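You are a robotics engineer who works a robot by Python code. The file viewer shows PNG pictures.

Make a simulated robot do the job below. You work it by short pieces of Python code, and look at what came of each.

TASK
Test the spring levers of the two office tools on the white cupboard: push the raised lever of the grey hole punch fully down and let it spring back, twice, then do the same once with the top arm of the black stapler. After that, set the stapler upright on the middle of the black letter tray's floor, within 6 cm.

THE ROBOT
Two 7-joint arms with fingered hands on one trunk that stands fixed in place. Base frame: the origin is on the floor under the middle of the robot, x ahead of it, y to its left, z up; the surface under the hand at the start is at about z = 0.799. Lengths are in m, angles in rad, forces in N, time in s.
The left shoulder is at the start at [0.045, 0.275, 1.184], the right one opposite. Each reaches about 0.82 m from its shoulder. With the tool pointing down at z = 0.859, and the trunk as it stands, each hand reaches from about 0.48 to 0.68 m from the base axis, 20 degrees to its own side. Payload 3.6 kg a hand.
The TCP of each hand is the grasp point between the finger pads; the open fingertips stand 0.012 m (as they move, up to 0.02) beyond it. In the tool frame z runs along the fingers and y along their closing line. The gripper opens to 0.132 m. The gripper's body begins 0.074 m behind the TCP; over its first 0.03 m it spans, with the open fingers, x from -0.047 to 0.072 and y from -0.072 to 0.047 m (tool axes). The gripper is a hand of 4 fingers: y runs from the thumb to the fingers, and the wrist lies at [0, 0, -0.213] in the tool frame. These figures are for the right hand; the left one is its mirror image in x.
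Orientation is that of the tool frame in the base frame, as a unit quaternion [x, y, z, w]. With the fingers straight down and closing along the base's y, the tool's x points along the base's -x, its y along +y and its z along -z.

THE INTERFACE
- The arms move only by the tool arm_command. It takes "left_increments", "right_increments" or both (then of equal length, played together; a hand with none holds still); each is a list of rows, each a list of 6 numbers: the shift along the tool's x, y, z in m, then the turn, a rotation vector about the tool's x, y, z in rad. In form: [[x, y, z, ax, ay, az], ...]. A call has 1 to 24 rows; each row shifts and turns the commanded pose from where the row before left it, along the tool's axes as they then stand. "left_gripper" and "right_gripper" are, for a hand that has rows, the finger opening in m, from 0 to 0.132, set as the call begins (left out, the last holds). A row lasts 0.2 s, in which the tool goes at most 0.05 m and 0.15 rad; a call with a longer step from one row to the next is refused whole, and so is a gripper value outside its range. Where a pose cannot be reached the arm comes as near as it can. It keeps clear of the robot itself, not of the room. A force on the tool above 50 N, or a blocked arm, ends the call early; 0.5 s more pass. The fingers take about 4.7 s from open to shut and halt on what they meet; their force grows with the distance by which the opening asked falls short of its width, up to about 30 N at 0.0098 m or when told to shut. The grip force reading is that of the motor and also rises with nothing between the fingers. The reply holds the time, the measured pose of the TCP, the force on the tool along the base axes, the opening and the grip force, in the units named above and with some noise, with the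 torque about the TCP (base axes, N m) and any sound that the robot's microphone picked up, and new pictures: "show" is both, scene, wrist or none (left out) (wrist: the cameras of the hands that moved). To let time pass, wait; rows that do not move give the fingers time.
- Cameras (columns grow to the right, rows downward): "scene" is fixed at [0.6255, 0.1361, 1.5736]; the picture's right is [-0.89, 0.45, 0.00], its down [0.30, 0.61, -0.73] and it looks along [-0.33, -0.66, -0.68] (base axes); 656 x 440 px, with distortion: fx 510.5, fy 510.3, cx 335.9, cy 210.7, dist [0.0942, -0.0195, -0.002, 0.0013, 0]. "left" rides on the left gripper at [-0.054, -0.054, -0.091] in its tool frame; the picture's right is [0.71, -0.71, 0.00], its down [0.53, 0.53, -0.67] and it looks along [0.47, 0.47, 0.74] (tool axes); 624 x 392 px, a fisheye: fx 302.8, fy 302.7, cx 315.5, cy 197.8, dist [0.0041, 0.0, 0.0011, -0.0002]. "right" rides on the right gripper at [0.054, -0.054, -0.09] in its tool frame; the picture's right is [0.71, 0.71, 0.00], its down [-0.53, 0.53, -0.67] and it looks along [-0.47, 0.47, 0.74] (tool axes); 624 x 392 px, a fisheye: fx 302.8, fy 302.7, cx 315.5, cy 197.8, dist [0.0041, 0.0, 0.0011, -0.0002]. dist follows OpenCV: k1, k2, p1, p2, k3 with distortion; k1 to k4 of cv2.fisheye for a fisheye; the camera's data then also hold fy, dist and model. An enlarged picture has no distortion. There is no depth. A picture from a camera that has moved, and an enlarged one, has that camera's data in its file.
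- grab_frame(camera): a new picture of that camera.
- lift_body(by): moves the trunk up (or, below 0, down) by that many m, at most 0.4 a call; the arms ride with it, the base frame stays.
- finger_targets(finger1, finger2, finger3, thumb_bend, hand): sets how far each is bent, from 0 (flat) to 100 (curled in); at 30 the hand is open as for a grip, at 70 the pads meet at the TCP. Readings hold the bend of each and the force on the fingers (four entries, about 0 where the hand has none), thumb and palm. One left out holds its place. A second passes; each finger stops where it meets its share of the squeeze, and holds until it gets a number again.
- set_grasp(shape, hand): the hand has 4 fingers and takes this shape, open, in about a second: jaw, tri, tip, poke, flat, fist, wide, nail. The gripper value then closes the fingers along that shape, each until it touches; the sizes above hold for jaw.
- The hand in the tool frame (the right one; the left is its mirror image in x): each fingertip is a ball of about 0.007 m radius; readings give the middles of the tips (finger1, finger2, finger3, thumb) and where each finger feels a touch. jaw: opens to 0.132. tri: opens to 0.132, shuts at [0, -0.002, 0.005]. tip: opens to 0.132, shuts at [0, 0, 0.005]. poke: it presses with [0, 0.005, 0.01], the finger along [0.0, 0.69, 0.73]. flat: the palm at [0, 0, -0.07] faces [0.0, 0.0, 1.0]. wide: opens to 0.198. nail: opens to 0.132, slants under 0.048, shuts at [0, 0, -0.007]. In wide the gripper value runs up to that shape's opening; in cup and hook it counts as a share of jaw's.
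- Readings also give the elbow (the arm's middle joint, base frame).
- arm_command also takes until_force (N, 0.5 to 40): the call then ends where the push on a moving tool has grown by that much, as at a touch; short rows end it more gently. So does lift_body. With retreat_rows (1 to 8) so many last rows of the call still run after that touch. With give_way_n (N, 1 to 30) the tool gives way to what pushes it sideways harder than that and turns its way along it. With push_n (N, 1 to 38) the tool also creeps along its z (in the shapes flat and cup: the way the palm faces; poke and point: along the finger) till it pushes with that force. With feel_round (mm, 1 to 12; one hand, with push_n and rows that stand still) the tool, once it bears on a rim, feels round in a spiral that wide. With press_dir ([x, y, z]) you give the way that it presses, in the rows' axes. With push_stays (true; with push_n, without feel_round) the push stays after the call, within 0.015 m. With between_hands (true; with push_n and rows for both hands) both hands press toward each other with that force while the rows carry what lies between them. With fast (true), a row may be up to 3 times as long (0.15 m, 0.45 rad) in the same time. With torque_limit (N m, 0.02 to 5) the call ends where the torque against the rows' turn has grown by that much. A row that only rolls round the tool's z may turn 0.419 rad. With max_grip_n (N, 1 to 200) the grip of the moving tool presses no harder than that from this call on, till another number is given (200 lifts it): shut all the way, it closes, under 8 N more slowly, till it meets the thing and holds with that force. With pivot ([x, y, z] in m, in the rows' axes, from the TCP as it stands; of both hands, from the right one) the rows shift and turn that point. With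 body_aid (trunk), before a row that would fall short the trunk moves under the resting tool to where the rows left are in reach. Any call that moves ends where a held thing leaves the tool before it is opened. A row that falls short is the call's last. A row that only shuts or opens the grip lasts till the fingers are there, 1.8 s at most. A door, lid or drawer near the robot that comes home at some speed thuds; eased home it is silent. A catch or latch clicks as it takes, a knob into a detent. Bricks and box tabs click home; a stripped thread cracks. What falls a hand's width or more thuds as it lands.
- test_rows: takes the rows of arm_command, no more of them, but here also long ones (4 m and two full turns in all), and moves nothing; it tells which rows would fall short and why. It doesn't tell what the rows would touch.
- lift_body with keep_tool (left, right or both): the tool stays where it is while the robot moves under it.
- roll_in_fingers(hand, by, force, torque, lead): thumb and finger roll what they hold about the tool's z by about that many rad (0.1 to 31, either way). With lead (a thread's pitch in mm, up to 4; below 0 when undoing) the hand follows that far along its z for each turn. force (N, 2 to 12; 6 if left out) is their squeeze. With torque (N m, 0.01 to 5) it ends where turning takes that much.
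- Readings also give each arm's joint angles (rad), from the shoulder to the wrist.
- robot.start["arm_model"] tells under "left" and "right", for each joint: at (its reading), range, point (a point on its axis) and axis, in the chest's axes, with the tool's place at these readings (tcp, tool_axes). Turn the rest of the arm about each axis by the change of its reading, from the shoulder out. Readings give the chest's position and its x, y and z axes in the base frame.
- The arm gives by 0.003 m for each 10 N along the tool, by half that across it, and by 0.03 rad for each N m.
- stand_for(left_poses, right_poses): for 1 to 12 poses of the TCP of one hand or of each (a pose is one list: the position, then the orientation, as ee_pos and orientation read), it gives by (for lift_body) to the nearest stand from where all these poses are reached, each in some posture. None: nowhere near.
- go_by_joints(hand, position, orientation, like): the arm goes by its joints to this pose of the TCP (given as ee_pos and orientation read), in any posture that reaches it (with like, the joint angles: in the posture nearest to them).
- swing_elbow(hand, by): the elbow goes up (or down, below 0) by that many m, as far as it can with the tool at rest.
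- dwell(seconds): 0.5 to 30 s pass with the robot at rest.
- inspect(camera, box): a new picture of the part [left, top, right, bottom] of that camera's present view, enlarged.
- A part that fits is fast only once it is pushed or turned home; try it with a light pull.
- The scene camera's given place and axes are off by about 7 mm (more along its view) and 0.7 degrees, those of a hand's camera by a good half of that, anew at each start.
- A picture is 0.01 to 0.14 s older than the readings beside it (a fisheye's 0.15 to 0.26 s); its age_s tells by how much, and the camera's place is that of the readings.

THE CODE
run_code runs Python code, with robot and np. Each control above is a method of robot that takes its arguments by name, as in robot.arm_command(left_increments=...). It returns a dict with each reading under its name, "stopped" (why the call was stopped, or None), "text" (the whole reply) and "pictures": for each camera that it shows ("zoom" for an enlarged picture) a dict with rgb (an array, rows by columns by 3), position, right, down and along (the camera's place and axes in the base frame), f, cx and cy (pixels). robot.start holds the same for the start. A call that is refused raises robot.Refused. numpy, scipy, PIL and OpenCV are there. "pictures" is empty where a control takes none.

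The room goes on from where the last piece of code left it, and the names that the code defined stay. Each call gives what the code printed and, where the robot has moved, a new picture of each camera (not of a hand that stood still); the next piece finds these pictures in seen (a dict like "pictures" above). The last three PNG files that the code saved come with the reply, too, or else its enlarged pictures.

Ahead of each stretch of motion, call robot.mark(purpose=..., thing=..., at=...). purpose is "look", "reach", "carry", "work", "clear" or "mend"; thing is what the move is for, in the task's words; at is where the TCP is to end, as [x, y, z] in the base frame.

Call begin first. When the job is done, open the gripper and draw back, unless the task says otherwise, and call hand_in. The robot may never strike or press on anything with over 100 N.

Request:
begin()

```text
The code runs in /workdir/runs/start0.
time_s: 0.0
left_ee_pos: [0.4168, -0.0524, 1.0707]
left_orientation: [0.0, 1.0, 0.001, -0.001]
left_wrist_force: [0.3, 0.5, 0.7]
left_moment: [0.0, 0.03, 0.01]
left_width: 0.1321
left_gripper_force: 0.1
left_shape: jaw
left_bend: [30.0, 30.0, 30.0, 30.0]
left_finger forces: [0.1, 0.0, 0.0, 0.0, 0.1, 0.0]
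left_fingertips: [[-0.0728, 0.0002, 0.0045], [-0.0005, 0.0731, 0.0043], [0.0729, 0.0005, 0.0045], [-0.0003, -0.0727, 0.0044]]
left_joint angles: [1.778, 0.295, -1.155, 1.354, -1.424, 1.714, -0.129]
left_elbow: [0.3497, 0.2248, 1.2395]
right_ee_pos: [0.3119, -0.4019, 1.0474]
right_orientation: [0.0, 1.0, 0.0, -0.001]
right_wrist_force: [0.2, -0.8, -1.1]
right_moment: [0.0, 0.0, 0.01]
right_width: 0.1319
right_gripper_force: 0.0
right_shape: jaw
right_bend: [30.0, 30.0, 30.0, 30.0]
right_finger forces: [0.0, 0.0, 0.1, 0.0, 0.0, 0.0]
right_fingertips: [[0.0718, 0.0001, 0.0057], [-0.0002, 0.0713, 0.0047], [-0.0724, 0.0, 0.0045], [-0.0003, -0.0734, 0.0043]]
right_joint angles: [0.501, 1.653, -0.152, 2.232, -1.299, 1.742, 2.379]
right_elbow: [0.0954, -0.5858, 1.2051]
trunk travel left (down, up): [-0.438, 0.238]
chest position: [0.0055, 0.0006, 1.16]
chest axes: [[0.9997, 0.0004, -0.0252], [-0.0004, 1.0, 0.0001], [0.0252, -0.0001, 0.9997]]
at 0 s; pictures: scene, right, left
```

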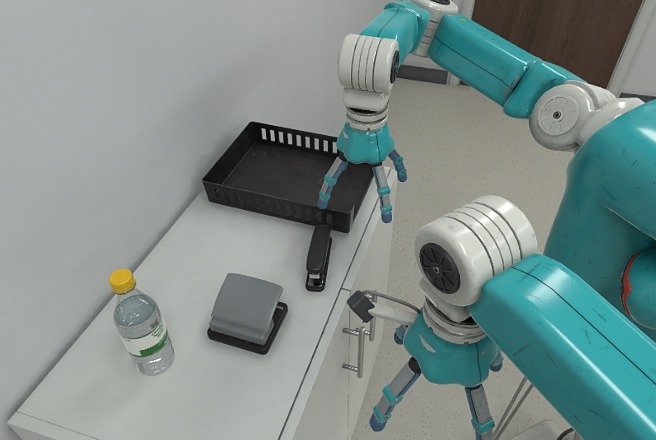

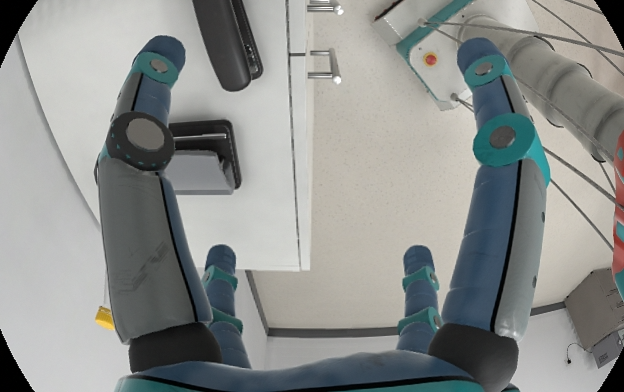

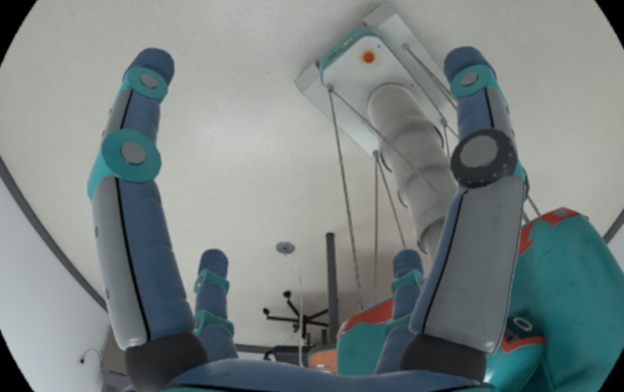

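```python
import numpy as np, cv2
from PIL import Image
print(robot.start.keys())
print(robot.start["arm_model"])
for k,v in robot.start['pictures'].items():
    print(k,{a:b for a,b in v.items() if a!='rgb'})
z1=robot.inspect(camera="scene",box=[190,250,310,370])
z2=robot.inspect(camera="scene",box=[270,205,370,305])
z3=robot.inspect(camera="scene",box=[190,105,400,245])
for z in (z1,z2,z3):
    p=z['pictures']['zoom']
    print({a:b for a,b in p.items() if a!='rgb'},p['rgb'].shape)
```

```text
dict_keys(['stopped', 'text', 'time_s', 'left_ee_pos', 'left_orientation', 'left_wrist_force', 'left_moment', 'left_width', 'left_gripper_force', 'left_shape', 'left_bend', 'left_finger forces', 'left_fingertips', 'left_joint angles', 'left_elbow', 'right_ee_pos', 'right_orientation', 'right_wrist_force', 'right_moment', 'right_width', 'right_gripper_force', 'right_shape', 'right_bend', 'right_finger forces', 'right_fingertips', 'right_joint angles', 'right_elbow', 'trunk travel left (down, up)', 'chest position', 'chest axes', 'pictures', 'arm_model'])
{'left': {'at': [1.77832, 0.29409, -1.15558, 1.35438, -1.42471, 1.71339, -0.12863], 'range': [[-1.15192, 2.96706], [-0.40143, 2.56563], [-2.56563, 2.56563], [0.03491, 2.51327], [-2.86234, 2.86234], [-2.00713, 2.00713], [-3.00197, 3.00197]], 'point': [[0.0191, 0.2147, 0.0015], [0.0387, 0.2755, 0.0246], [0.1303, 0.2693, 0.043], [0.3414, 0.2259, 0.0888], [0.3812, 0.1397, 0.1071], [0.4054, -0.0525, 0.1356], [0.4068, -0.0525, 0.0806]], 'axis': [[0.0002, -0.9554, -0.2955], [-0.2068, -0.2891, 0.9347], [-0.9784, 0.0665, -0.1959], [0.187, -0.1206, -0.9749], [-0.1237, 0.9817, -0.1452], [0.9914, 0.1286, 0.0248], [-0.025, 0.0, 0.9997]], 'slides': [False, False, False, False, False, False, False], 'tcp': [0.4108, -0.0525, -0.0773], 'tool_axes':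 [[-0.9997, -0.0004, -0.025], [-0.0004, 1.0, 0.0], [0.025, 0.0, -0.9997]]}, 'right': {'at': [0.50178, 1.65195, -0.15254, 2.23228, -1.2987, 1.74236, 2.37888], 'range': [[-1.15192, 2.96706], [-0.40143, 2.56563], [-2.56563, 2.56563], [0.03491, 2.51327], [-2.86234, 2.86234], [-2.00713, 2.00713], [-3.00197, 3.00197]], 'point': [[0.0191, -0.2145, 0.0015], [0.0287, -0.2818, 0.0039], [0.0385, -0.3744, 0.0139], [0.0886, -0.5864, 0.0466], [0.1701, -0.5411, 0.072], [0.3024, -0.4015, 0.1088], [0.3038, -0.4015, 0.0538]], 'axis': [[-0.0002, -0.9553, 0.2956], [-0.8764, -0.1421, -0.4601], [0.1043, -0.9888, 0.1068], [-0.3316, 0.0667, 0.9411], [0.6758, 0.7129, 0.1876], [-0.7232, 0.6904, -0.0182], [0.025, -0.0002, -0.9997]], 'slides': [False, False, False, False, False, False, False], 'tcp': [0.3078, -0.4015, -0.104], 'tool_axes': [[-0.9997, -0.0007, -0.025], [-0.0007, 1.0, -0.0002], [0.025, -0.0002, -0.9997]]}}
scene {'position': array([0.6255, 0.1361, 1.5736]), 'right': array([-0.8949,  0.4462,  0.    ]), 'down': array([ 0.3034,  0.6085, -0.7332]), 'along': array([-0.3272, -0.6562, -0.68  ]), 'f': 510.5, 'cx': 335.9, 'cy': 210.7, 'fy': 510.3, 'dist': array([ 0.0942, -0.0195, -0.002 ,  0.0013,  0.    ]), 'model': 'radial', 'age_s': 0.095}
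right {'position': array([ 0.2574, -0.4536,  1.1376]), 'right': array([-7.089e-01,  7.053e-01,  1.000e-04]), 'down': array([0.5246, 0.527 , 0.6686]), 'along': array([ 0.4715,  0.474 , -0.7437]), 'f': 302.8, 'cx': 315.5, 'cy': 197.8, 'fy': 302.7, 'dist': array([ 0.0041,  0.    ,  0.0011, -0.0002]), 'model': 'fisheye', 'age_s': 0.257}
left {'position': array([ 0.468 , -0.1078,  1.162 ]), 'right': array([-0.7064, -0.7078,  0.0013]), 'down': array([-0.5252,  0.5256,  0.6692]), 'along': array([-0.4743,  0.4721, -0.7431]), 'f': 302.8, 'cx': 315.5, 'cy': 197.8, 'fy': 302.7, 'dist': array([ 0.0041,  0.    ,  0.0011, -0.0002]), 'model': 'fisheye', 'age_s': 0.237}
{'position': array([0.6255, 0.1361, 1.5736]), 'right': array([-0.8949,  0.4462,  0.    ]), 'down': array([ 0.3034,  0.6085, -0.7332]), 'along': array([-0.3272, -0.6562, -0.68  ]), 'f': 1901.1, 'cx': 645.9, 'cy': -145.7, 'age_s': 0.095} (444, 656, 3)
{'position': array([0.6255, 0.1361, 1.5736]), 'right': array([-0.8949,  0.4462,  0.    ]), 'down': array([ 0.3034,  0.6085, -0.7332]), 'along': array([-0.3272, -0.6562, -0.68  ]), 'f': 2270.4, 'cx': 398.6, 'cy': 25.1, 'age_s': 0.095} (444, 656, 3)
{'position': array([0.6255, 0.1361, 1.5736]), 'right': array([-0.8949,  0.4462,  0.    ]), 'down': array([ 0.3034,  0.6085, -0.7332]), 'along': array([-0.3272, -0.6562, -0.68  ]), 'f': 1602.9, 'cx': 455.0, 'cy': 332.9, 'age_s': 0.095} (444, 656, 3)
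at 0 s; pictures: 002_zoom.png, 003_zoom.png, 004_zoom.png
```

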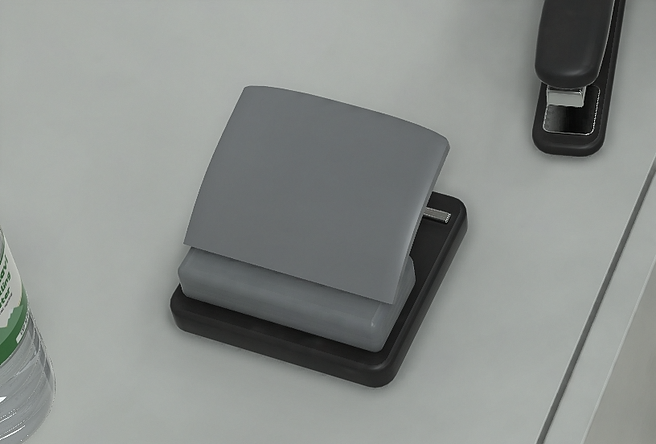

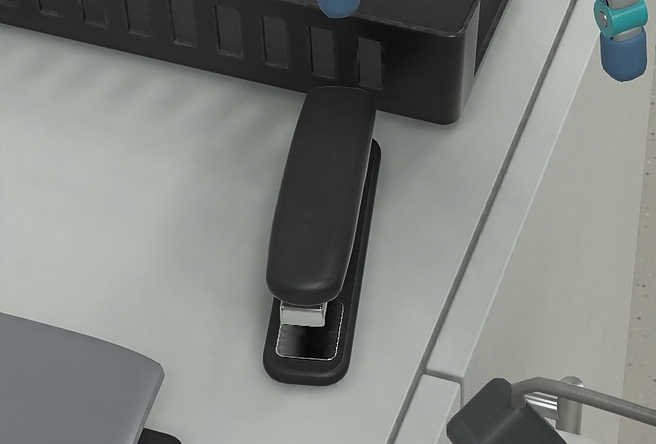

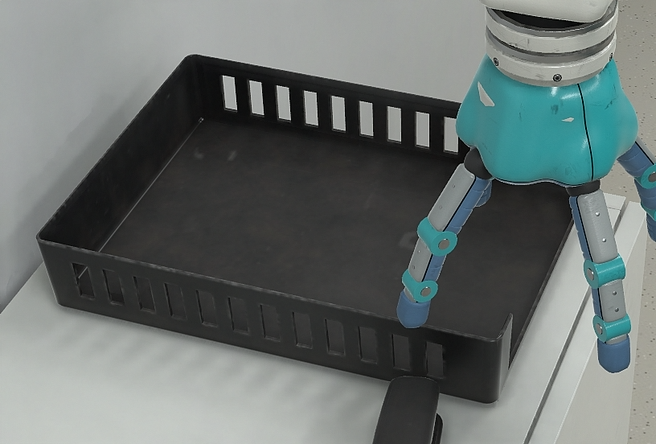

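```python
Z={'punch':z1['pictures']['zoom'],'stap':z2['pictures']['zoom'],'tray':z3['pictures']['zoom']}
def ray(p,u,v):
    if 'model' in p and p['model']=='fisheye':
        K=np.array([[p['f'],0,p['cx']],[0,p['fy'],p['cy']],[0,0,1]])
        x,y=cv2.fisheye.undistortPoints(np.array([[[u,v]]],float),K,np.array(p['dist'],float))[0,0]
    elif 'dist' in p:
        K=np.array([[p['f'],0,p['cx']],[0,p['fy'],p['cy']],[0,0,1]])
        x,y=cv2.undistortPoints(np.array([[[u,v]]],float),K,np.array(p['dist'],float))[0,0]
    else:
        x,y=(u-p['cx'])/p['f'],(v-p['cy'])/p['f']
    d=x*p['right']+y*p['down']+p['along']
    return np.array(p['position']),d/np.linalg.norm(d)
def onz(p,u,v,z):
    o,d=ray(p,u,v); return o+d*(z-o[2])/d[2]
def tri(*obs):
    A=np.zeros((3,3));b=np.zeros(3);R=[]
    for p,u,v in obs:
        o,d=ray(p,u,v);M=np.eye(3)-np.outer(d,d);A+=M;b+=M@o;R.append((o,M))
    x=np.linalg.solve(A,b)
    return x,[round(float(np.linalg.norm(M@(x-o))),4) for o,M in R]
def proj(p,X):
    d=np.array(X,float)-p['position']
    c=np.array([d@p['right'],d@p['down'],d@p['along']])
    if 'model' in p and p['model']=='fisheye':
        r=np.hypot(c[0],c[1]);th=np.arctan2(r,c[2]);k=p['dist']
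        td=th*(1+k[0]*th**2+k[1]*th**4+k[2]*th**6+k[3]*th**8)
        return np.array([p['cx']+p['f']*td*c[0]/r,p['cy']+p['fy']*td*c[1]/r])
    if 'dist' in p:
        K=np.array([[p['f'],0,p['cx']],[0,p['fy'],p['cy']],[0,0,1]])
        return cv2.projectPoints(c[None],np.zeros(3),np.zeros(3),K,np.array(p['dist'],float))[0][0,0]
    return np.array([p['cx']+p['f']*c[0]/c[2],p['cy']+p['f']*c[1]/c[2]])
np.set_printoptions(precision=4,suppress=True)
r1=robot.inspect(camera="right",box=[150,100,270,220])['pictures']['zoom']
r2=robot.inspect(camera="right",box=[170,0,290,110])['pictures']['zoom']
for p in (r1,r2): print({a:b for a,b in p.items() if a!='rgb'},p['rgb'].shape)
T=0.799
print('punch base',[onz(Z['punch'],*q,T) for q in [(172,325),(383,390),(468,228)]])
print('stapler base',[onz(Z['stap'],*q,T) for q in [(265,378),(345,385),(381,160)]])
print('tray',[onz(Z['tray'],*q,T) for q in [(57,304),(497,405),(200,118)]])
```

```text
{'position': array([ 0.2574, -0.4536,  1.1376]), 'right': array([-0.7089,  0.7053,  0.0001]), 'down': array([0.5246, 0.527 , 0.6686]), 'along': array([ 0.4715,  0.474 , -0.7437]), 'f': 1296.8, 'cx': 820.3, 'cy': 501.3, 'age_s': 0.257} (624, 624, 3)
{'position': array([ 0.2574, -0.4536,  1.1376]), 'right': array([-0.7089,  0.7053,  0.0001]), 'down': array([0.5246, 0.527 , 0.6686]), 'along': array([ 0.4715,  0.474 , -0.7437]), 'f': 1144.8, 'cx': 716.6, 'cy': 966.0, 'age_s': 0.257} (624, 624, 3)
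punch base [array([ 0.5994, -0.4184,  0.799 ]), array([ 0.5224, -0.3413,  0.799 ]), array([ 0.4527, -0.4075,  0.799 ])]
stapler base [array([ 0.4037, -0.4374,  0.799 ]), array([ 0.3745, -0.4187,  0.799 ]), array([ 0.3019, -0.5314,  0.799 ])]
tray [array([ 0.4972, -0.7677,  0.799 ]), array([ 0.2594, -0.5344,  0.799 ]), array([ 0.3252, -0.9409,  0.799 ])]
at 0 s; pictures: 005_zoom.png, 006_zoom.png
```

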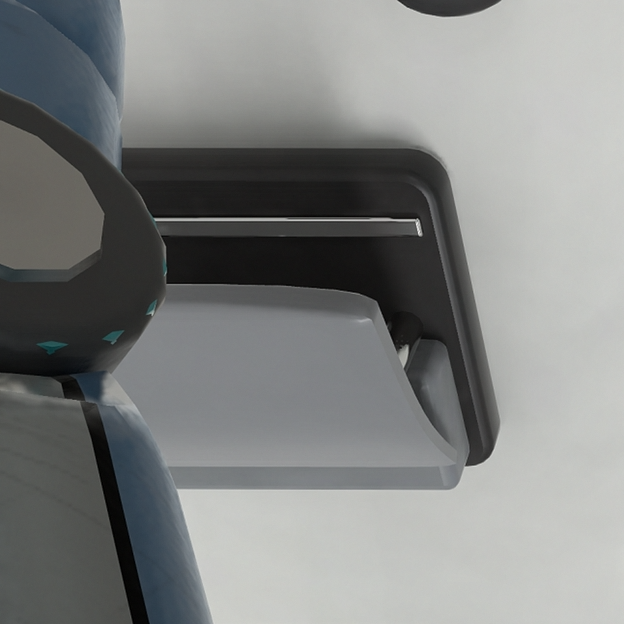

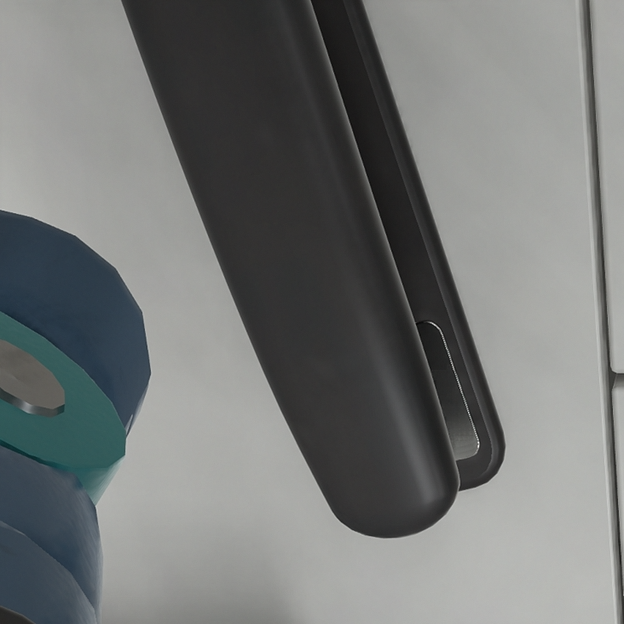

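```python
P,S=Z['punch'],Z['stap']
print('lever hi corner',tri((P,447,141),(r1,372,310)))
print('lever hi corner',tri((P,449,149),(r1,376,299)))
print('lever low corner',tri((P,392,303),(r1,456,465)))
print('bar end',tri((P,450,213),(r1,418,220)),tri((P,446,221),(r1,421,236)))
print('anvil',tri((S,334,358),(r2,477,453)),tri((S,342,305),(r2,435,323)))
print('door gap',tri((S,424,373),(r2,612,375)))
print('stapler nose',tri((S,303,297),(r2,398,535)),tri((S,303,290),(r2,398,535)))
for z in (0.86,0.87,0.88,0.89):
    print(z,[onz(P,*q,z) for q in [(246,87),(447,141),(350,103)]])
for z in (0.83,0.84,0.85):
    print(z,[onz(P,*q,z) for q in [(184,243),(392,303)]])
a=robot.inspect(camera="scene",box=[295,250,345,300])['pictures']['zoom']
b=robot.inspect(camera="scene",box=[245,280,305,350])['pictures']['zoom']
def enh(p,name,g=0.55):
    Image.fromarray((255*(p['rgb']/255.)**g).astype(np.uint8)).save(name)
enh(a,'a.png');enh(b,'b.png');enh(S,'c.png')
```

```text
lever hi corner (array([ 0.4588, -0.4057,  0.8724]), [0.0002, 0.0002])
lever hi corner (array([ 0.4588, -0.4055,  0.8671]), [0.0003, 0.0003])
lever low corner (array([ 0.5093, -0.3531,  0.8445]), [0.0002, 0.0002])
bar end (array([ 0.4624, -0.4035,  0.822 ]), [0.0002, 0.0002]) (array([ 0.4659, -0.4   ,  0.822 ]), [0.0002, 0.0002])
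anvil (array([ 0.3771, -0.4251,  0.8119]), [0.0006, 0.0006]) (array([ 0.3602, -0.4521,  0.809 ]), [0.0003, 0.0003])
door gap (array([ 0.3405, -0.4107,  0.7971]), [0.0001, 0.0001])
stapler nose (array([ 0.3897, -0.4297,  0.8545]), [0.0021, 0.0021]) (array([ 0.3887, -0.4303,  0.8574]), [0.0016, 0.0016])
0.86 [array([ 0.5311, -0.4902,  0.86  ]), array([ 0.456 , -0.4155,  0.86  ]), array([ 0.4892, -0.4581,  0.86  ])]
0.87 [array([ 0.5324, -0.4814,  0.87  ]), array([ 0.4583, -0.4078,  0.87  ]), array([ 0.4911, -0.4497,  0.87  ])]
0.88 [array([ 0.5338, -0.4726,  0.88  ]), array([ 0.4607, -0.4001,  0.88  ]), array([ 0.493 , -0.4414,  0.88  ])]
0.89 [array([ 0.5351, -0.4639,  0.89  ]), array([ 0.4631, -0.3923,  0.89  ]), array([ 0.4949, -0.4331,  0.89  ])]
0.83 [array([ 0.5827, -0.4375,  0.83  ]), array([ 0.5069, -0.3627,  0.83  ])]
0.84 [array([ 0.5833, -0.4298,  0.84  ]), array([ 0.5085, -0.356 ,  0.84  ])]
0.85 [array([ 0.5839, -0.4221,  0.85  ]), array([ 0.5101, -0.3492,  0.85  ])]
at 0 s; pictures: a.png, b.png, c.png
```

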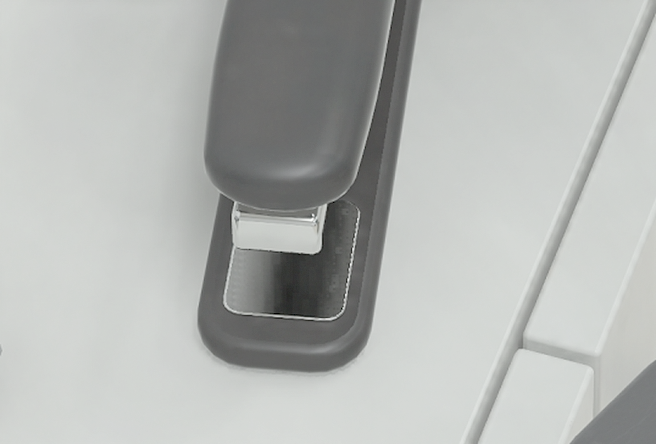

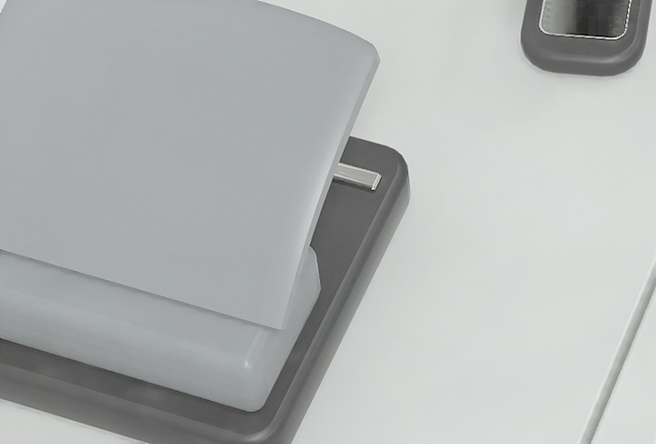

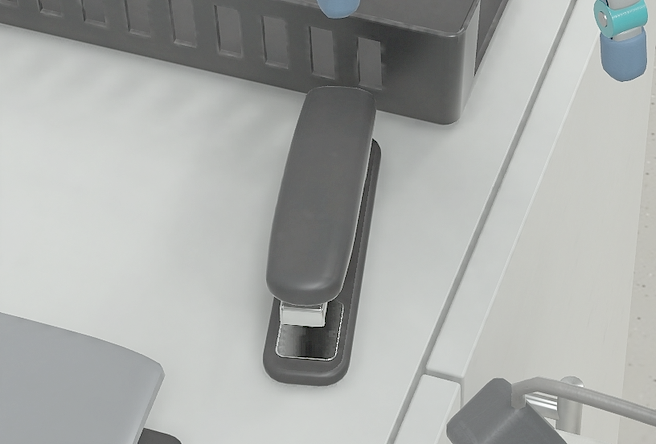

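```python
from scipy.spatial.transform import Rotation as Rot, Slerp
sc=robot.start['pictures']['scene']
print('bottle base',onz(sc,156,358,T),'cap',[onz(sc,122,277,z) for z in (0.98,1.0,1.02)])
TR=Z['tray']
for z in (0.85,0.86,0.87):
    print('tray rim',z,[onz(TR,*q,z) for q in [(37,238),(190,54),(498,340)]])
for z in (0.84,0.85):
    print('stapler rear',z,[onz(S,*q,z) for q in [(308,92),(374,94)]])
state=dict(robot.start)
def Rdown(deg): return Rot.from_euler('z',deg,degrees=True)*Rot.from_quat([0,1,0,0])
def cur(): return np.array(state['right_ee_pos'],float),Rot.from_quat(state['right_orientation'])
def rows_from(poses,start=None):
    p,R=start or cur(); out=[]
    for q,Q in poses:
        out.append([float(x) for x in np.r_[R.inv().apply(np.array(q)-p),(R.inv()*Q).as_rotvec()]]); p,R=np.array(q,float),Q
    return out
def ease(n):
    t=np.arange(1,n+1)/n; return 0.5-0.5*np.cos(np.pi*t)
def bez(pts,R1,n,start=None):
    p0,R0=start or cur(); C=np.array([p0]+[np.array(x,float) for x in pts]); sl=Slerp([0,1],Rot.concatenate([R0,R1])); out=[]
    for s in ease(n):
        c=C.copy()
        while len(c)>1: c=(1-s)*c[:-1]+s*c[1:]
        out.append((c[0],sl(min(s,1.0))))
    return out
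def show(r):
    print('t',r['time_s'],'stop',r['stopped'],'pos',r['right_ee_pos'],'F',r['right_wrist_force'],'M',r['right_moment'],'w',r['right_width'],'g',r['right_gripper_force'],'ff',r['right_finger forces'],'bend',r['right_bend'])
def go(rows,**k):
    r=robot.arm_command(right_increments=rows,**k); state.update(r); show(r); return r
above=np.array([0.507,-0.431,0.915])
rows=rows_from(bez([[0.49,-0.43,1.02],above],Rdown(91),22))
print(robot.test_rows(right_increments=rows)['text'])
chk=[(above,Rdown(91)),([0.50,-0.44,0.85],Rdown(91)),([0.38,-0.445,0.92],Rdown(102)),([0.38,-0.445,0.85],Rdown(102)),([0.35,-0.49,0.82],Rdown(102)),([0.35,-0.49,0.95],Rdown(102)),([0.292,-0.738,0.95],Rdown(102)),([0.292,-0.738,0.82],Rdown(102))]
print(robot.test_rows(right_increments=rows_from(chk))['text'])
```

```text
bottle base [ 0.6863 -0.42    0.799 ] cap [array([ 0.6878, -0.4485,  0.98  ]), array([ 0.6857, -0.4288,  1.    ]), array([ 0.6836, -0.4091,  1.02  ])]
tray rim 0.85 [array([ 0.4984, -0.783 ,  0.85  ]), array([ 0.3216, -0.9587,  0.85  ]), array([ 0.255 , -0.5433,  0.85  ])]
tray rim 0.86 [array([ 0.5002, -0.7703,  0.86  ]), array([ 0.3258, -0.9436,  0.86  ]), array([ 0.2601, -0.5339,  0.86  ])]
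tray rim 0.87 [array([ 0.5019, -0.7576,  0.87  ]), array([ 0.33  , -0.9285,  0.87  ]), array([ 0.2652, -0.5245,  0.87  ])]
stapler rear 0.84 [array([ 0.3301, -0.5499,  0.84  ]), array([ 0.3034, -0.5352,  0.84  ])]
stapler rear 0.85 [array([ 0.3341, -0.5405,  0.85  ]), array([ 0.3078, -0.526 ,  0.85  ])]
every row is in reach
right fingertips at the last pose, as now bent (base frame): [[0.508, -0.502, 0.911], [0.435, -0.432, 0.911], [0.505, -0.358, 0.911], [0.58, -0.429, 0.911]]
every row is in reach
right fingertips at the last pose, as now bent (base frame): [[0.307, -0.808, 0.816], [0.221, -0.753, 0.816], [0.277, -0.667, 0.816], [0.363, -0.722, 0.816]]
at 0 s; pictures: scene
```

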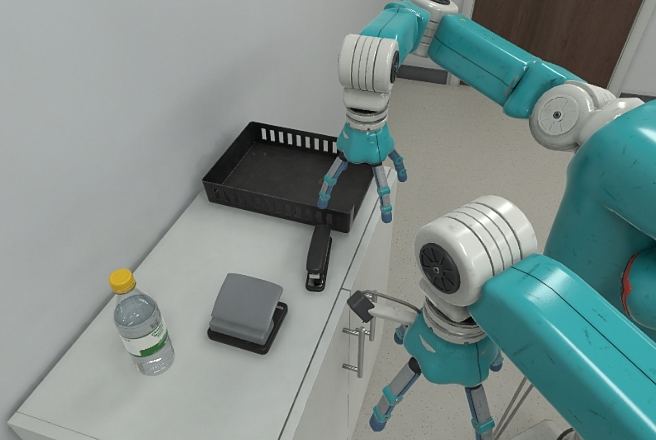

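```python
robot.mark(purpose="reach",thing="raised lever of the grey hole punch",at=[float(x) for x in above])
r=go(rows,right_gripper=0.0)
print(r['text'])
```

```text
t 5.5 stop None pos [0.5062, -0.4297, 0.9161] F [-0.7, -0.3, 0.1] M [0.0, 0.04, 0.0] w 0.0001 g 3.1 ff [0.0, 0.0, 0.0, 0.0, 0.0, 0.1] bend [69.0, 69.0, 69.0, 70.0]
time_s: 5.5
left_ee_pos: [0.4167, -0.0525, 1.0709]
left_orientation: [0.0, 1.0, 0.001, -0.001]
left_wrist_force: [0.3, 0.2, 0.7]
left_moment: [0.03, -0.02, -0.01]
left_width: 0.1321
left_gripper_force: 0.1
left_shape: jaw
left_bend: [30.0, 30.0, 30.0, 30.0]
left_finger forces: [0.0, 0.0, 0.0, 0.0, 0.0, 0.0]
left_fingertips: [[-0.0728, 0.0002, 0.0045], [-0.0005, 0.0731, 0.0043], [0.0729, 0.0005, 0.0045], [-0.0003, -0.0727, 0.0044]]
left_joint angles: [1.778, 0.293, -1.155, 1.354, -1.424, 1.714, -0.127]
left_elbow: [0.3497, 0.2248, 1.2395]
right_ee_pos: [0.5062, -0.4297, 0.9161]
right_orientation: [0.712, -0.702, 0.0, 0.0]
right_wrist_force: [-0.7, -0.3, 0.1]
right_moment: [0.0, 0.04, 0.0]
right_width: 0.0001
right_gripper_force: 3.1
right_shape: jaw
right_bend: [69.0, 69.0, 69.0, 70.0]
right_finger forces: [0.0, 0.0, 0.0, 0.0, 0.0, 0.1]
right_fingertips: [[0.006, 0.0, 0.0069], [-0.0001, 0.0076, 0.0071], [-0.0077, -0.0002, 0.0071], [0.0003, -0.0071, 0.0054]]
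right_joint angles: [0.929, 1.136, -0.77, 1.442, -1.763, 1.642, 0.414]
right_elbow: [0.2346, -0.5233, 1.1173]
right joints allow a turn about the tool's z of: [2.618, -3.316]
trunk travel left (down, up): [-0.438, 0.238]
chest position: [0.0057, 0.0006, 1.1597]
chest axes: [[0.9997, 0.0002, -0.0254], [-0.0002, 1.0, 0.0001], [0.0254, -0.0001, 0.9997]]
at 6 s; pictures: scene, right
```

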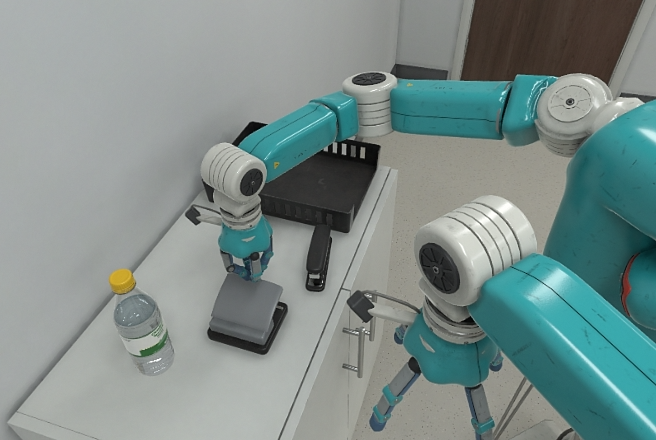

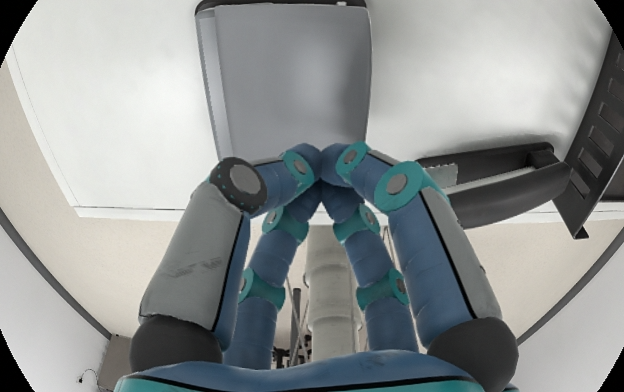

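```python
W1=seen['right']
s1=robot.inspect(camera="right",box=[410,120,590,250])['pictures']['zoom']
t1=robot.inspect(camera="scene",box=[250,125,400,240])['pictures']['zoom']
p1=robot.inspect(camera="scene",box=[190,240,310,360])['pictures']['zoom']
enh(s1,'a.png');enh(t1,'b.png');enh(p1,'c.png',0.8)
for X in [(0.4588,-0.4057,0.872),(0.5327,-0.4793,0.872),(0.5093,-0.3531,0.8445),(0.5836,-0.4263,0.8445),(0.506,-0.43,0.872)]:
    print(X,proj(W1,X),proj(p1,X))
print(proj(p1,np.array(state['right_ee_pos'])-[0,0,0.007]))
```

```text
(0.4588, -0.4057, 0.872) [340.5584 204.8879] [447.5287 178.5725]
(0.5327, -0.4793, 0.872) [354.1266  26.3448] [246.3009 124.3085]
(0.5093, -0.3531, 0.8445) [232.5194 178.3373] [391.714  339.5482]
(0.5836, -0.4263, 0.8445) [207.4458  25.1951] [184.0187 279.8336]
(0.506, -0.43, 0.872) [315.0926 131.5915] [333.9558 177.4118]
[324.6336 126.433 ]
at 6 s; pictures: a.png, b.png, c.png
```

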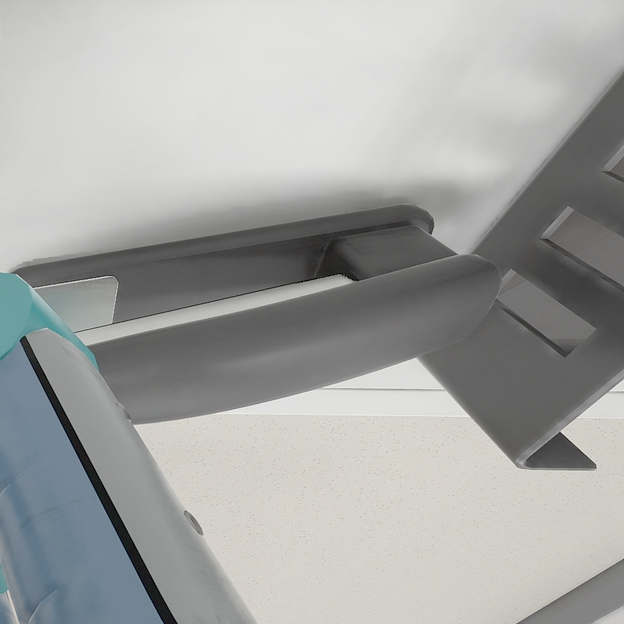

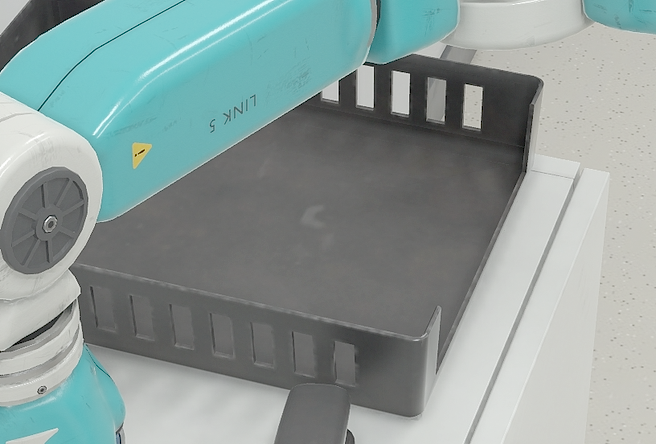

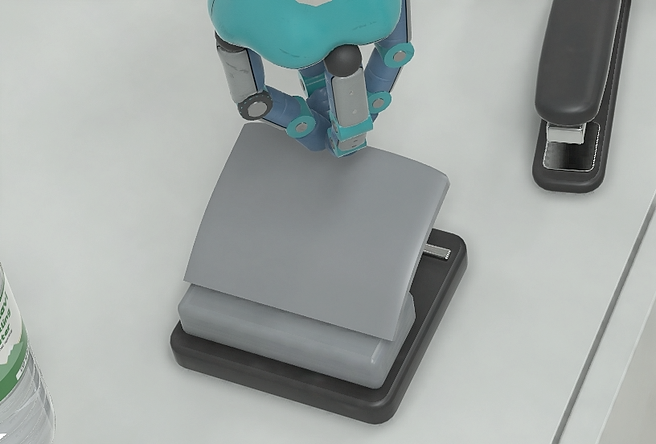

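```python
w=robot.inspect(camera="right",box=[185,0,385,150])['pictures']['zoom']
enh(w,'a.png',0.8)
print(tri((P,246,87),(W1,368,9)),tri((P,184,243),(W1,214,8)))
print('anvil far rear corner',tri((S,283,300),(s1,116,277)), onz(s1,116,277,0.811))
print('tray corner',tri((t1,428,338),(s1,520,464)),tri((t1,439,306),(s1,595,468)))
print('stapler base edge',[onz(s1,*q,0.80) for q in [(20,268),(200,238),(410,205)]])
print('stapler base edge r2',[onz(r2,*q,0.803) for q in [(362,0),(505,440)]])
print('tray front far',onz(t1,527,170,0.80),onz(t1,420,416,0.80),onz(t1,541,78,0.86),onz(t1,428,338,0.86))
```

```text
(array([ 0.5318, -0.4896,  0.8605]), [0.0007, 0.0007]) (array([ 0.5856, -0.4332,  0.8365]), [0.0026, 0.0026])
anvil far rear corner (array([ 0.3779, -0.4713,  0.8067]), [0.0039, 0.0039]) [ 0.3773 -0.4733  0.811 ]
tray corner (array([ 0.256 , -0.5377,  0.8638]), [0.0059, 0.0059]) (array([ 0.2407, -0.5549,  0.8666]), [0.0059, 0.0059])
stapler base edge [array([ 0.3975, -0.4477,  0.8   ]), array([ 0.3618, -0.5038,  0.8   ]), array([ 0.3223, -0.5641,  0.8   ])]
stapler base edge r2 [array([ 0.321, -0.502,  0.803]), array([ 0.3725, -0.4213,  0.803 ])]
tray front far [ 0.0982 -0.6993  0.8   ] [ 0.2596 -0.536   0.8   ] [ 0.0858 -0.7101  0.86  ] [ 0.2574 -0.5334  0.86  ]
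at 6 s; pictures: a.png
```

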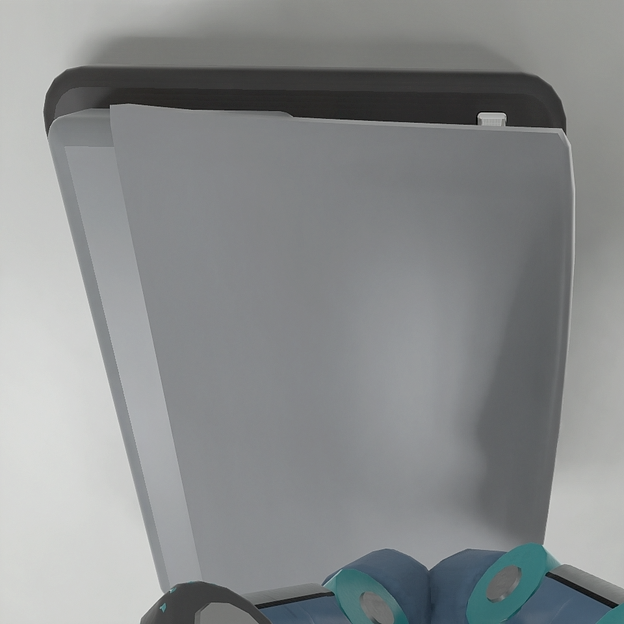

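```python
from scipy.optimize import least_squares
def tips(st,h='right'):
    return np.array(st[h+'_ee_pos'])+Rot.from_quat(st[h+'_orientation']).apply(np.array(st[h+'_fingertips']))
print([proj(TR,x) for x in tips(robot.start)])
W0=robot.start['pictures']['right']
print([proj(W0,x) for x in tips(robot.start)])
print([proj(W1,x) for x in tips(state)])
lz=robot.inspect(camera="scene",box=[350,340,510,440])['pictures']['zoom']
print([proj(lz,x) for x in tips(state,'left')])
def draw(p,pts,name,g=0.8,sc_=1,rad=None):
    im=(255*(p['rgb']/255.)**g).astype(np.uint8)
    im=cv2.resize(im,None,fx=sc_,fy=sc_,interpolation=cv2.INTER_CUBIC)
    for X in pts:
        u=(proj(p,X)+0.5)*sc_-0.5
        cv2.circle(im,(int(round(u[0])),int(round(u[1]))),2,(255,0,0),-1)
        if rad: cv2.circle(im,(int(round(u[0])),int(round(u[1]))),int(rad*p['f']*sc_/np.linalg.norm(X-p['position'])),(255,255,0),1)
    Image.fromarray(im).save(name)
draw(TR,tips(robot.start),'a.png',sc_=2,rad=0.007);draw(W0,tips(robot.start),'b.png',sc_=2,rad=0.007);draw(lz,tips(state,'left'),'c.png',rad=0.007)
```

```text
[array([654.9996, 229.2482]), array([605.3947, 354.0985]), array([406.0852, 309.9755]), array([469.0424, 188.0258])]
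[array([459.7901,  62.3998]), array([405.5776, 254.2275]), array([215.8775, 254.3902]), array([155.5282,  62.3332])]
[array([325.0193, 168.3696]), array([327.0892, 186.7379]), array([301.0568, 186.5382]), array([302.0654, 168.6593])]
[array([ 98.7331, 395.0371]), array([529.3935, 535.8863]), array([580.4822, 151.8075]), array([197.2548,  44.157 ])]
at 6 s; pictures: a.png, b.png, c.png
```

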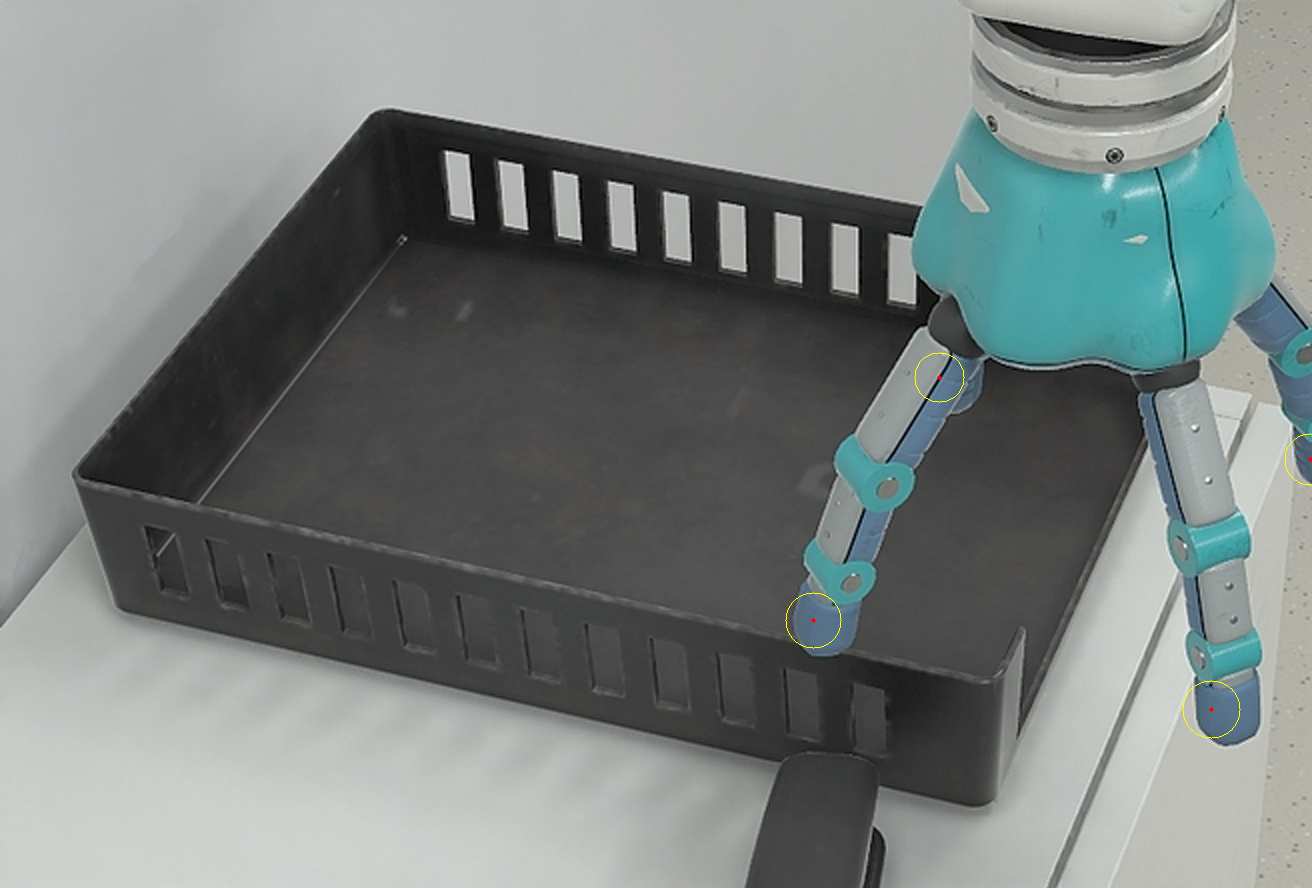

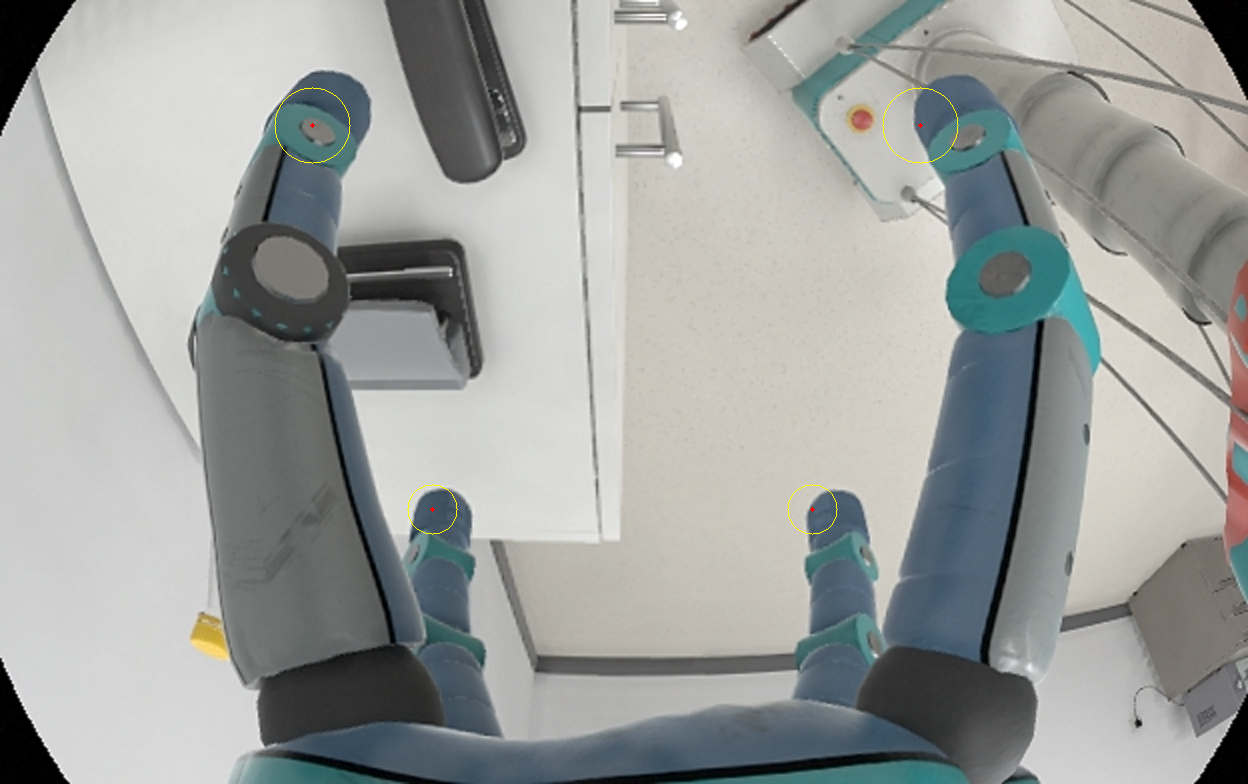

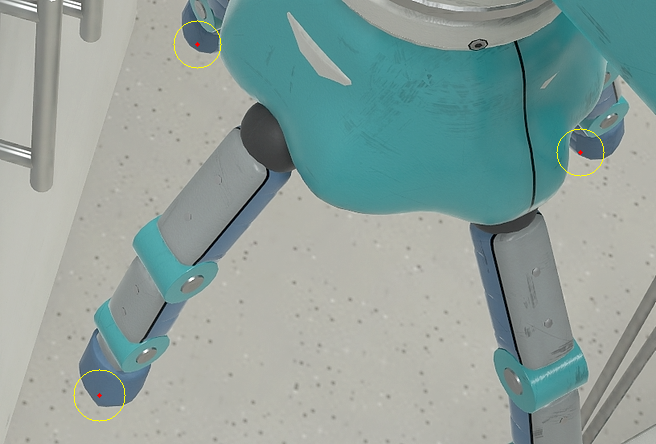

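```python
def corr(p,x):
    # x: 6 numbers in the camera's own axes (shift, rotation)
    A=np.array([p['right'],p['down'],p['along']]).T
    B=A@Rot.from_rotvec(x[3:]).as_matrix()
    q=dict(p);q['position']=p['position']+A@x[:3];q['right'],q['down'],q['along']=B.T;return q
def isscene(p): return abs(p['position'][2]-1.5736)<1e-3
def C(p,x=None):
    x=CAL if x is None else x
    return corr(p,x[:6] if isscene(p) else x[6:12])
M={'hiN':[(P,447,141),(r1,372,310)],'loN':[(P,392,303),(r1,456,465)],'bar1':[(P,450,213),(r1,418,220)],'bar2':[(P,446,221),(r1,421,236)],
 'anv':[(S,334,358),(r2,477,453)],'gap':[(S,424,373),(r2,612,375)],'hiF':[(P,246,87),(w,565,129)],'loF':[(P,184,243),(w,110,105)],
 'tc':[(t1,428,338),(s1,520,464)],'tc2':[(t1,439,306),(s1,595,468)],'anv2':[(S,283,300),(s1,116,277)]}
t0=tips(robot.start);tl=tips(robot.start,'left');t1_=tips(state)
K=[(TR,t0[2],412,313,1.5),(TR,t0[1],614,358,1.5),(TR,t0[3],477,193,2.5),(lz,tl[0],109,380,6),(lz,tl[2],597,136,6),(lz,tl[3],206,30,6),
   (W0,t0[0],478,56,3),(W0,t0[1],417.5,257,2),(W0,t0[2],221,256.5,2),(W0,t0[3],164,54,3),(W1,t1_.mean(0),321,172,4)]
def res(x):
    out=list(x[:3]/0.005)+list(x[3:6]/0.008)+list(x[6:9]/0.003)+list(x[9:12]/0.005)
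    X={}
    for k,obs in M.items():
        o=[(C(p,x),u,v) for p,u,v in obs];X[k],_=tri(*o)
        for p,u,v in o:
            a_,d=ray(p,u,v);out+=list(np.cross(X[k]-a_,d)/0.0008)
    for p,Y,u,v,s in K: out+=list((proj(C(p,x),Y)-[u,v])/s)
    out+=[(X['hiN'][2]-X['hiF'][2])/0.0015,(X['loN'][2]-X['loF'][2])/0.001,(X['gap'][2]-0.798)/0.003,(X['anv'][2]-X['anv2'][2])/0.002]
    res.X=X
    return np.array(out)
sol=least_squares(res,np.zeros(12),x_scale=0.005);CAL=sol.x;rr=res(CAL)
print(CAL,sol.cost,np.round(rr[-24:],1))
for k,v in res.X.items(): print(k,v)
print('stapler base edge far',[onz(C(s1),*q,0.80) for q in [(20,268),(200,238),(410,205)]])
print('stapler base edge near',[onz(C(r2),*q,0.803) for q in [(362,0),(505,440)]])
print('nose',tri((C(S),303,290),(C(r2),398,535)))
print('tray',[onz(C(TR),*q,res.X['tc'][2]) for q in [(37,238),(190,54),(498,340)]],onz(C(t1),541,78,res.X['tc'][2]))
```

```text
[-0.0016  0.0063 -0.0056  0.0096 -0.0027  0.0027 -0.004   0.0008  0.0043
  0.0043 -0.0054 -0.001 ] 15.808398245733116 [-1.2 -1.4 -0.4 -0.1  0.6  0.7 -1.2  1.2  0.4  1.4 -0.4  0.7 -0.3 -0.9
  0.5 -0.4 -0.6  0.1  1.2  1.1 -0.7  0.7  0.5 -0.2]
hiN [ 0.4622 -0.4092  0.8729]
loN [ 0.5131 -0.357   0.8439]
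bar1 [ 0.4659 -0.4072  0.8227]
bar2 [ 0.4695 -0.4038  0.8226]
anv [ 0.3807 -0.4283  0.8141]
gap [ 0.3445 -0.4139  0.7996]
hiF [ 0.5372 -0.4833  0.8739]
loF [ 0.588  -0.4321  0.8432]
tc [ 0.262  -0.5342  0.8663]
tc2 [ 0.2463 -0.5514  0.8687]
anv2 [ 0.3862 -0.4675  0.8144]
stapler base edge far [array([ 0.4021, -0.4424,  0.8   ]), array([ 0.3671, -0.4974,  0.8   ]), array([ 0.3285, -0.5564,  0.8   ])]
stapler base edge near [array([ 0.3258, -0.5043,  0.803 ]), array([ 0.3771, -0.4244,  0.803 ])]
nose (array([ 0.3922, -0.4333,  0.8594]), [0.0013, 0.0013])
tray [array([ 0.5045, -0.7739,  0.8663]), array([ 0.3287, -0.9508,  0.8663]), array([ 0.2648, -0.5346,  0.8663])] [ 0.089  -0.7132  0.8663]
at 6 s; pictures: none, as the robot has not moved
```

```python
u=np.array([-0.701,-0.713,0]);edge=np.array([0.4997,-0.4463,0.874])
print('base edge beyond lever edge',[(onz(C(r1),*q,0.80)-edge)@u for q in [(200,148),(400,148)]])
pp=edge-0.019*u
robot.mark(purpose="reach",thing="raised lever of the grey hole punch",at=[float(pp[0]),float(pp[1]),0.885])
R91=Rdown(91)
poses=[([0.5095,-0.4313,0.909],R91),([pp[0],pp[1],0.902],R91)]+[([pp[0],pp[1],z],R91) for z in np.arange(0.898,0.873,-0.004)]
r=go(rows_from(poses),until_force=2.5)
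print(r['text'])
```

```text
base edge beyond lever edge [np.float64(0.005949675535761644), np.float64(0.00558495297971078)]
t 7.9 stop stopped in row 8 (right hand): the force on the tool changed by as much as was asked; the commanded pose now lies on the row's line, as far along as the tool got pos [0.5133, -0.4328, 0.8857] F [0.9, 0.9, -0.1] M [0.02, 0.0, -0.04] w 0.0001 g 2.8 ff [0.0, 0.0, 0.0, 0.0, 0.0, 0.0] bend [70.0, 69.0, 70.0, 69.0]
time_s: 7.9
left_ee_pos: [0.4166, -0.0524, 1.0708]
left_orientation: [0.0, 1.0, 0.001, -0.001]
left_wrist_force: [0.1, 0.4, -0.2]
left_moment: [-0.01, 0.02, 0.0]
left_width: 0.1321
left_gripper_force: 0.0
left_shape: jaw
left_bend: [30.0, 30.0, 30.0, 30.0]
left_finger forces: [0.0, 0.0, 0.1, 0.1, 0.0, 0.0]
left_fingertips: [[-0.0728, 0.0002, 0.0045], [-0.0005, 0.0731, 0.0043], [0.0729, 0.0005, 0.0045], [-0.0003, -0.0727, 0.0044]]
left_joint angles: [1.778, 0.295, -1.155, 1.354, -1.422, 1.714, -0.127]
left_elbow: [0.3493, 0.2249, 1.2399]
right_ee_pos: [0.5133, -0.4328, 0.8857]
right_orientation: [0.715, -0.699, 0.0, 0.001]
right_wrist_force: [0.9, 0.9, -0.1]
right_moment: [0.02, 0.0, -0.04]
right_width: 0.0001
right_gripper_force: 2.8
right_shape: jaw
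right_bend: [70.0, 69.0, 70.0, 69.0]
right_finger forces: [0.0, 0.0, 0.0, 0.0, 0.0, 0.0]
right_fingertips: [[0.007, 0.0007, 0.0055], [-0.0004, 0.007, 0.0065], [-0.0065, -0.0001, 0.0055], [0.0006, -0.0077, 0.0052]]
right_joint angles: [0.906, 1.093, -0.798, 1.377, -1.798, 1.585, 0.372]
right_elbow: [0.2383, -0.5172, 1.1001]
right joints allow a turn about the tool's z of: [2.618, -3.316]
trunk travel left (down, up): [-0.438, 0.238]
chest position: [0.0056, 0.0007, 1.1597]
chest axes: [[0.9997, 0.0001, -0.0254], [-0.0001, 1.0, 0.0], [0.0254, 0.0, 0.9997]]
stopped in row 8 (right hand): the force on the tool changed by as much as was asked; the commanded pose now lies on the row's line, as far along as the tool got
at 8 s; pictures: scene, right
```

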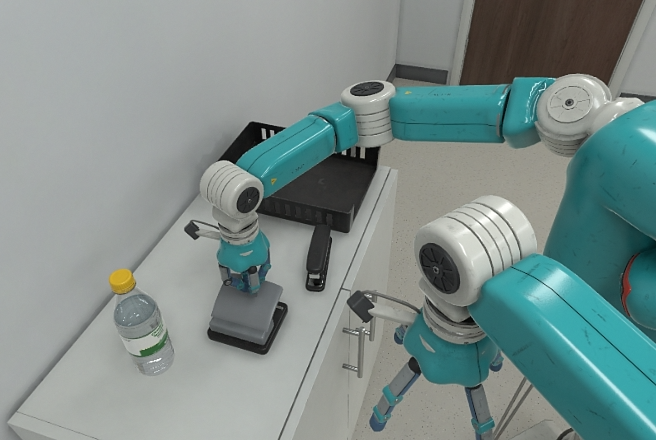

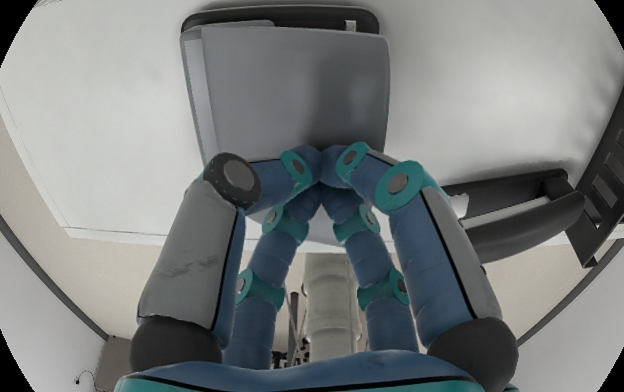

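```python
W2=seen['right']
s2=robot.inspect(camera="right",box=[430,150,610,290])['pictures']['zoom']
pz0=robot.inspect(camera="scene",box=[190,250,310,370])['pictures']['zoom']
top=np.array([0.5133,-0.4328,0.8857])
def arc(d):
    h=0.038-min(d,0.038); f=0.75*(np.sqrt(0.0698**2-h*h)-0.0585)
    return top+u*f-[0,0,d]
robot.mark(purpose="work",thing="raised lever of the grey hole punch",at=[float(x) for x in arc(0.03)])
r=go(rows_from([(arc(d),R91) for d in np.arange(0.003,0.043,0.003)]),until_force=22)
pz1=robot.inspect(camera="scene",box=[190,250,310,370])['pictures']['zoom']
print(r['right_fingertips'])
enh(pz0,'a.png',0.8);enh(pz1,'b.png',0.8);enh(s2,'c.png')
```

```text
t 11.0 stop stopped in row 13 (right hand): the force on the tool changed by as much as was asked; the commanded pose now lies on the row's line, as far along as the tool got pos [0.5115, -0.4402, 0.8692] F [-0.7, 0.1, 10.9] M [-0.02, 0.0, -0.01] w 0.0001 g 30.0 ff [0.0, 0.0, 0.0, 0.0, 0.1, 0.0] bend [71.0, 71.0, 71.0, 70.0]
[[0.0056, 0.0003, 0.0044], [-0.0002, 0.0054, 0.0049], [-0.0045, -0.0006, 0.0051], [-0.0002, -0.006, 0.0052]]
at 11 s; pictures: scene, right, a.png, b.png, c.png
```

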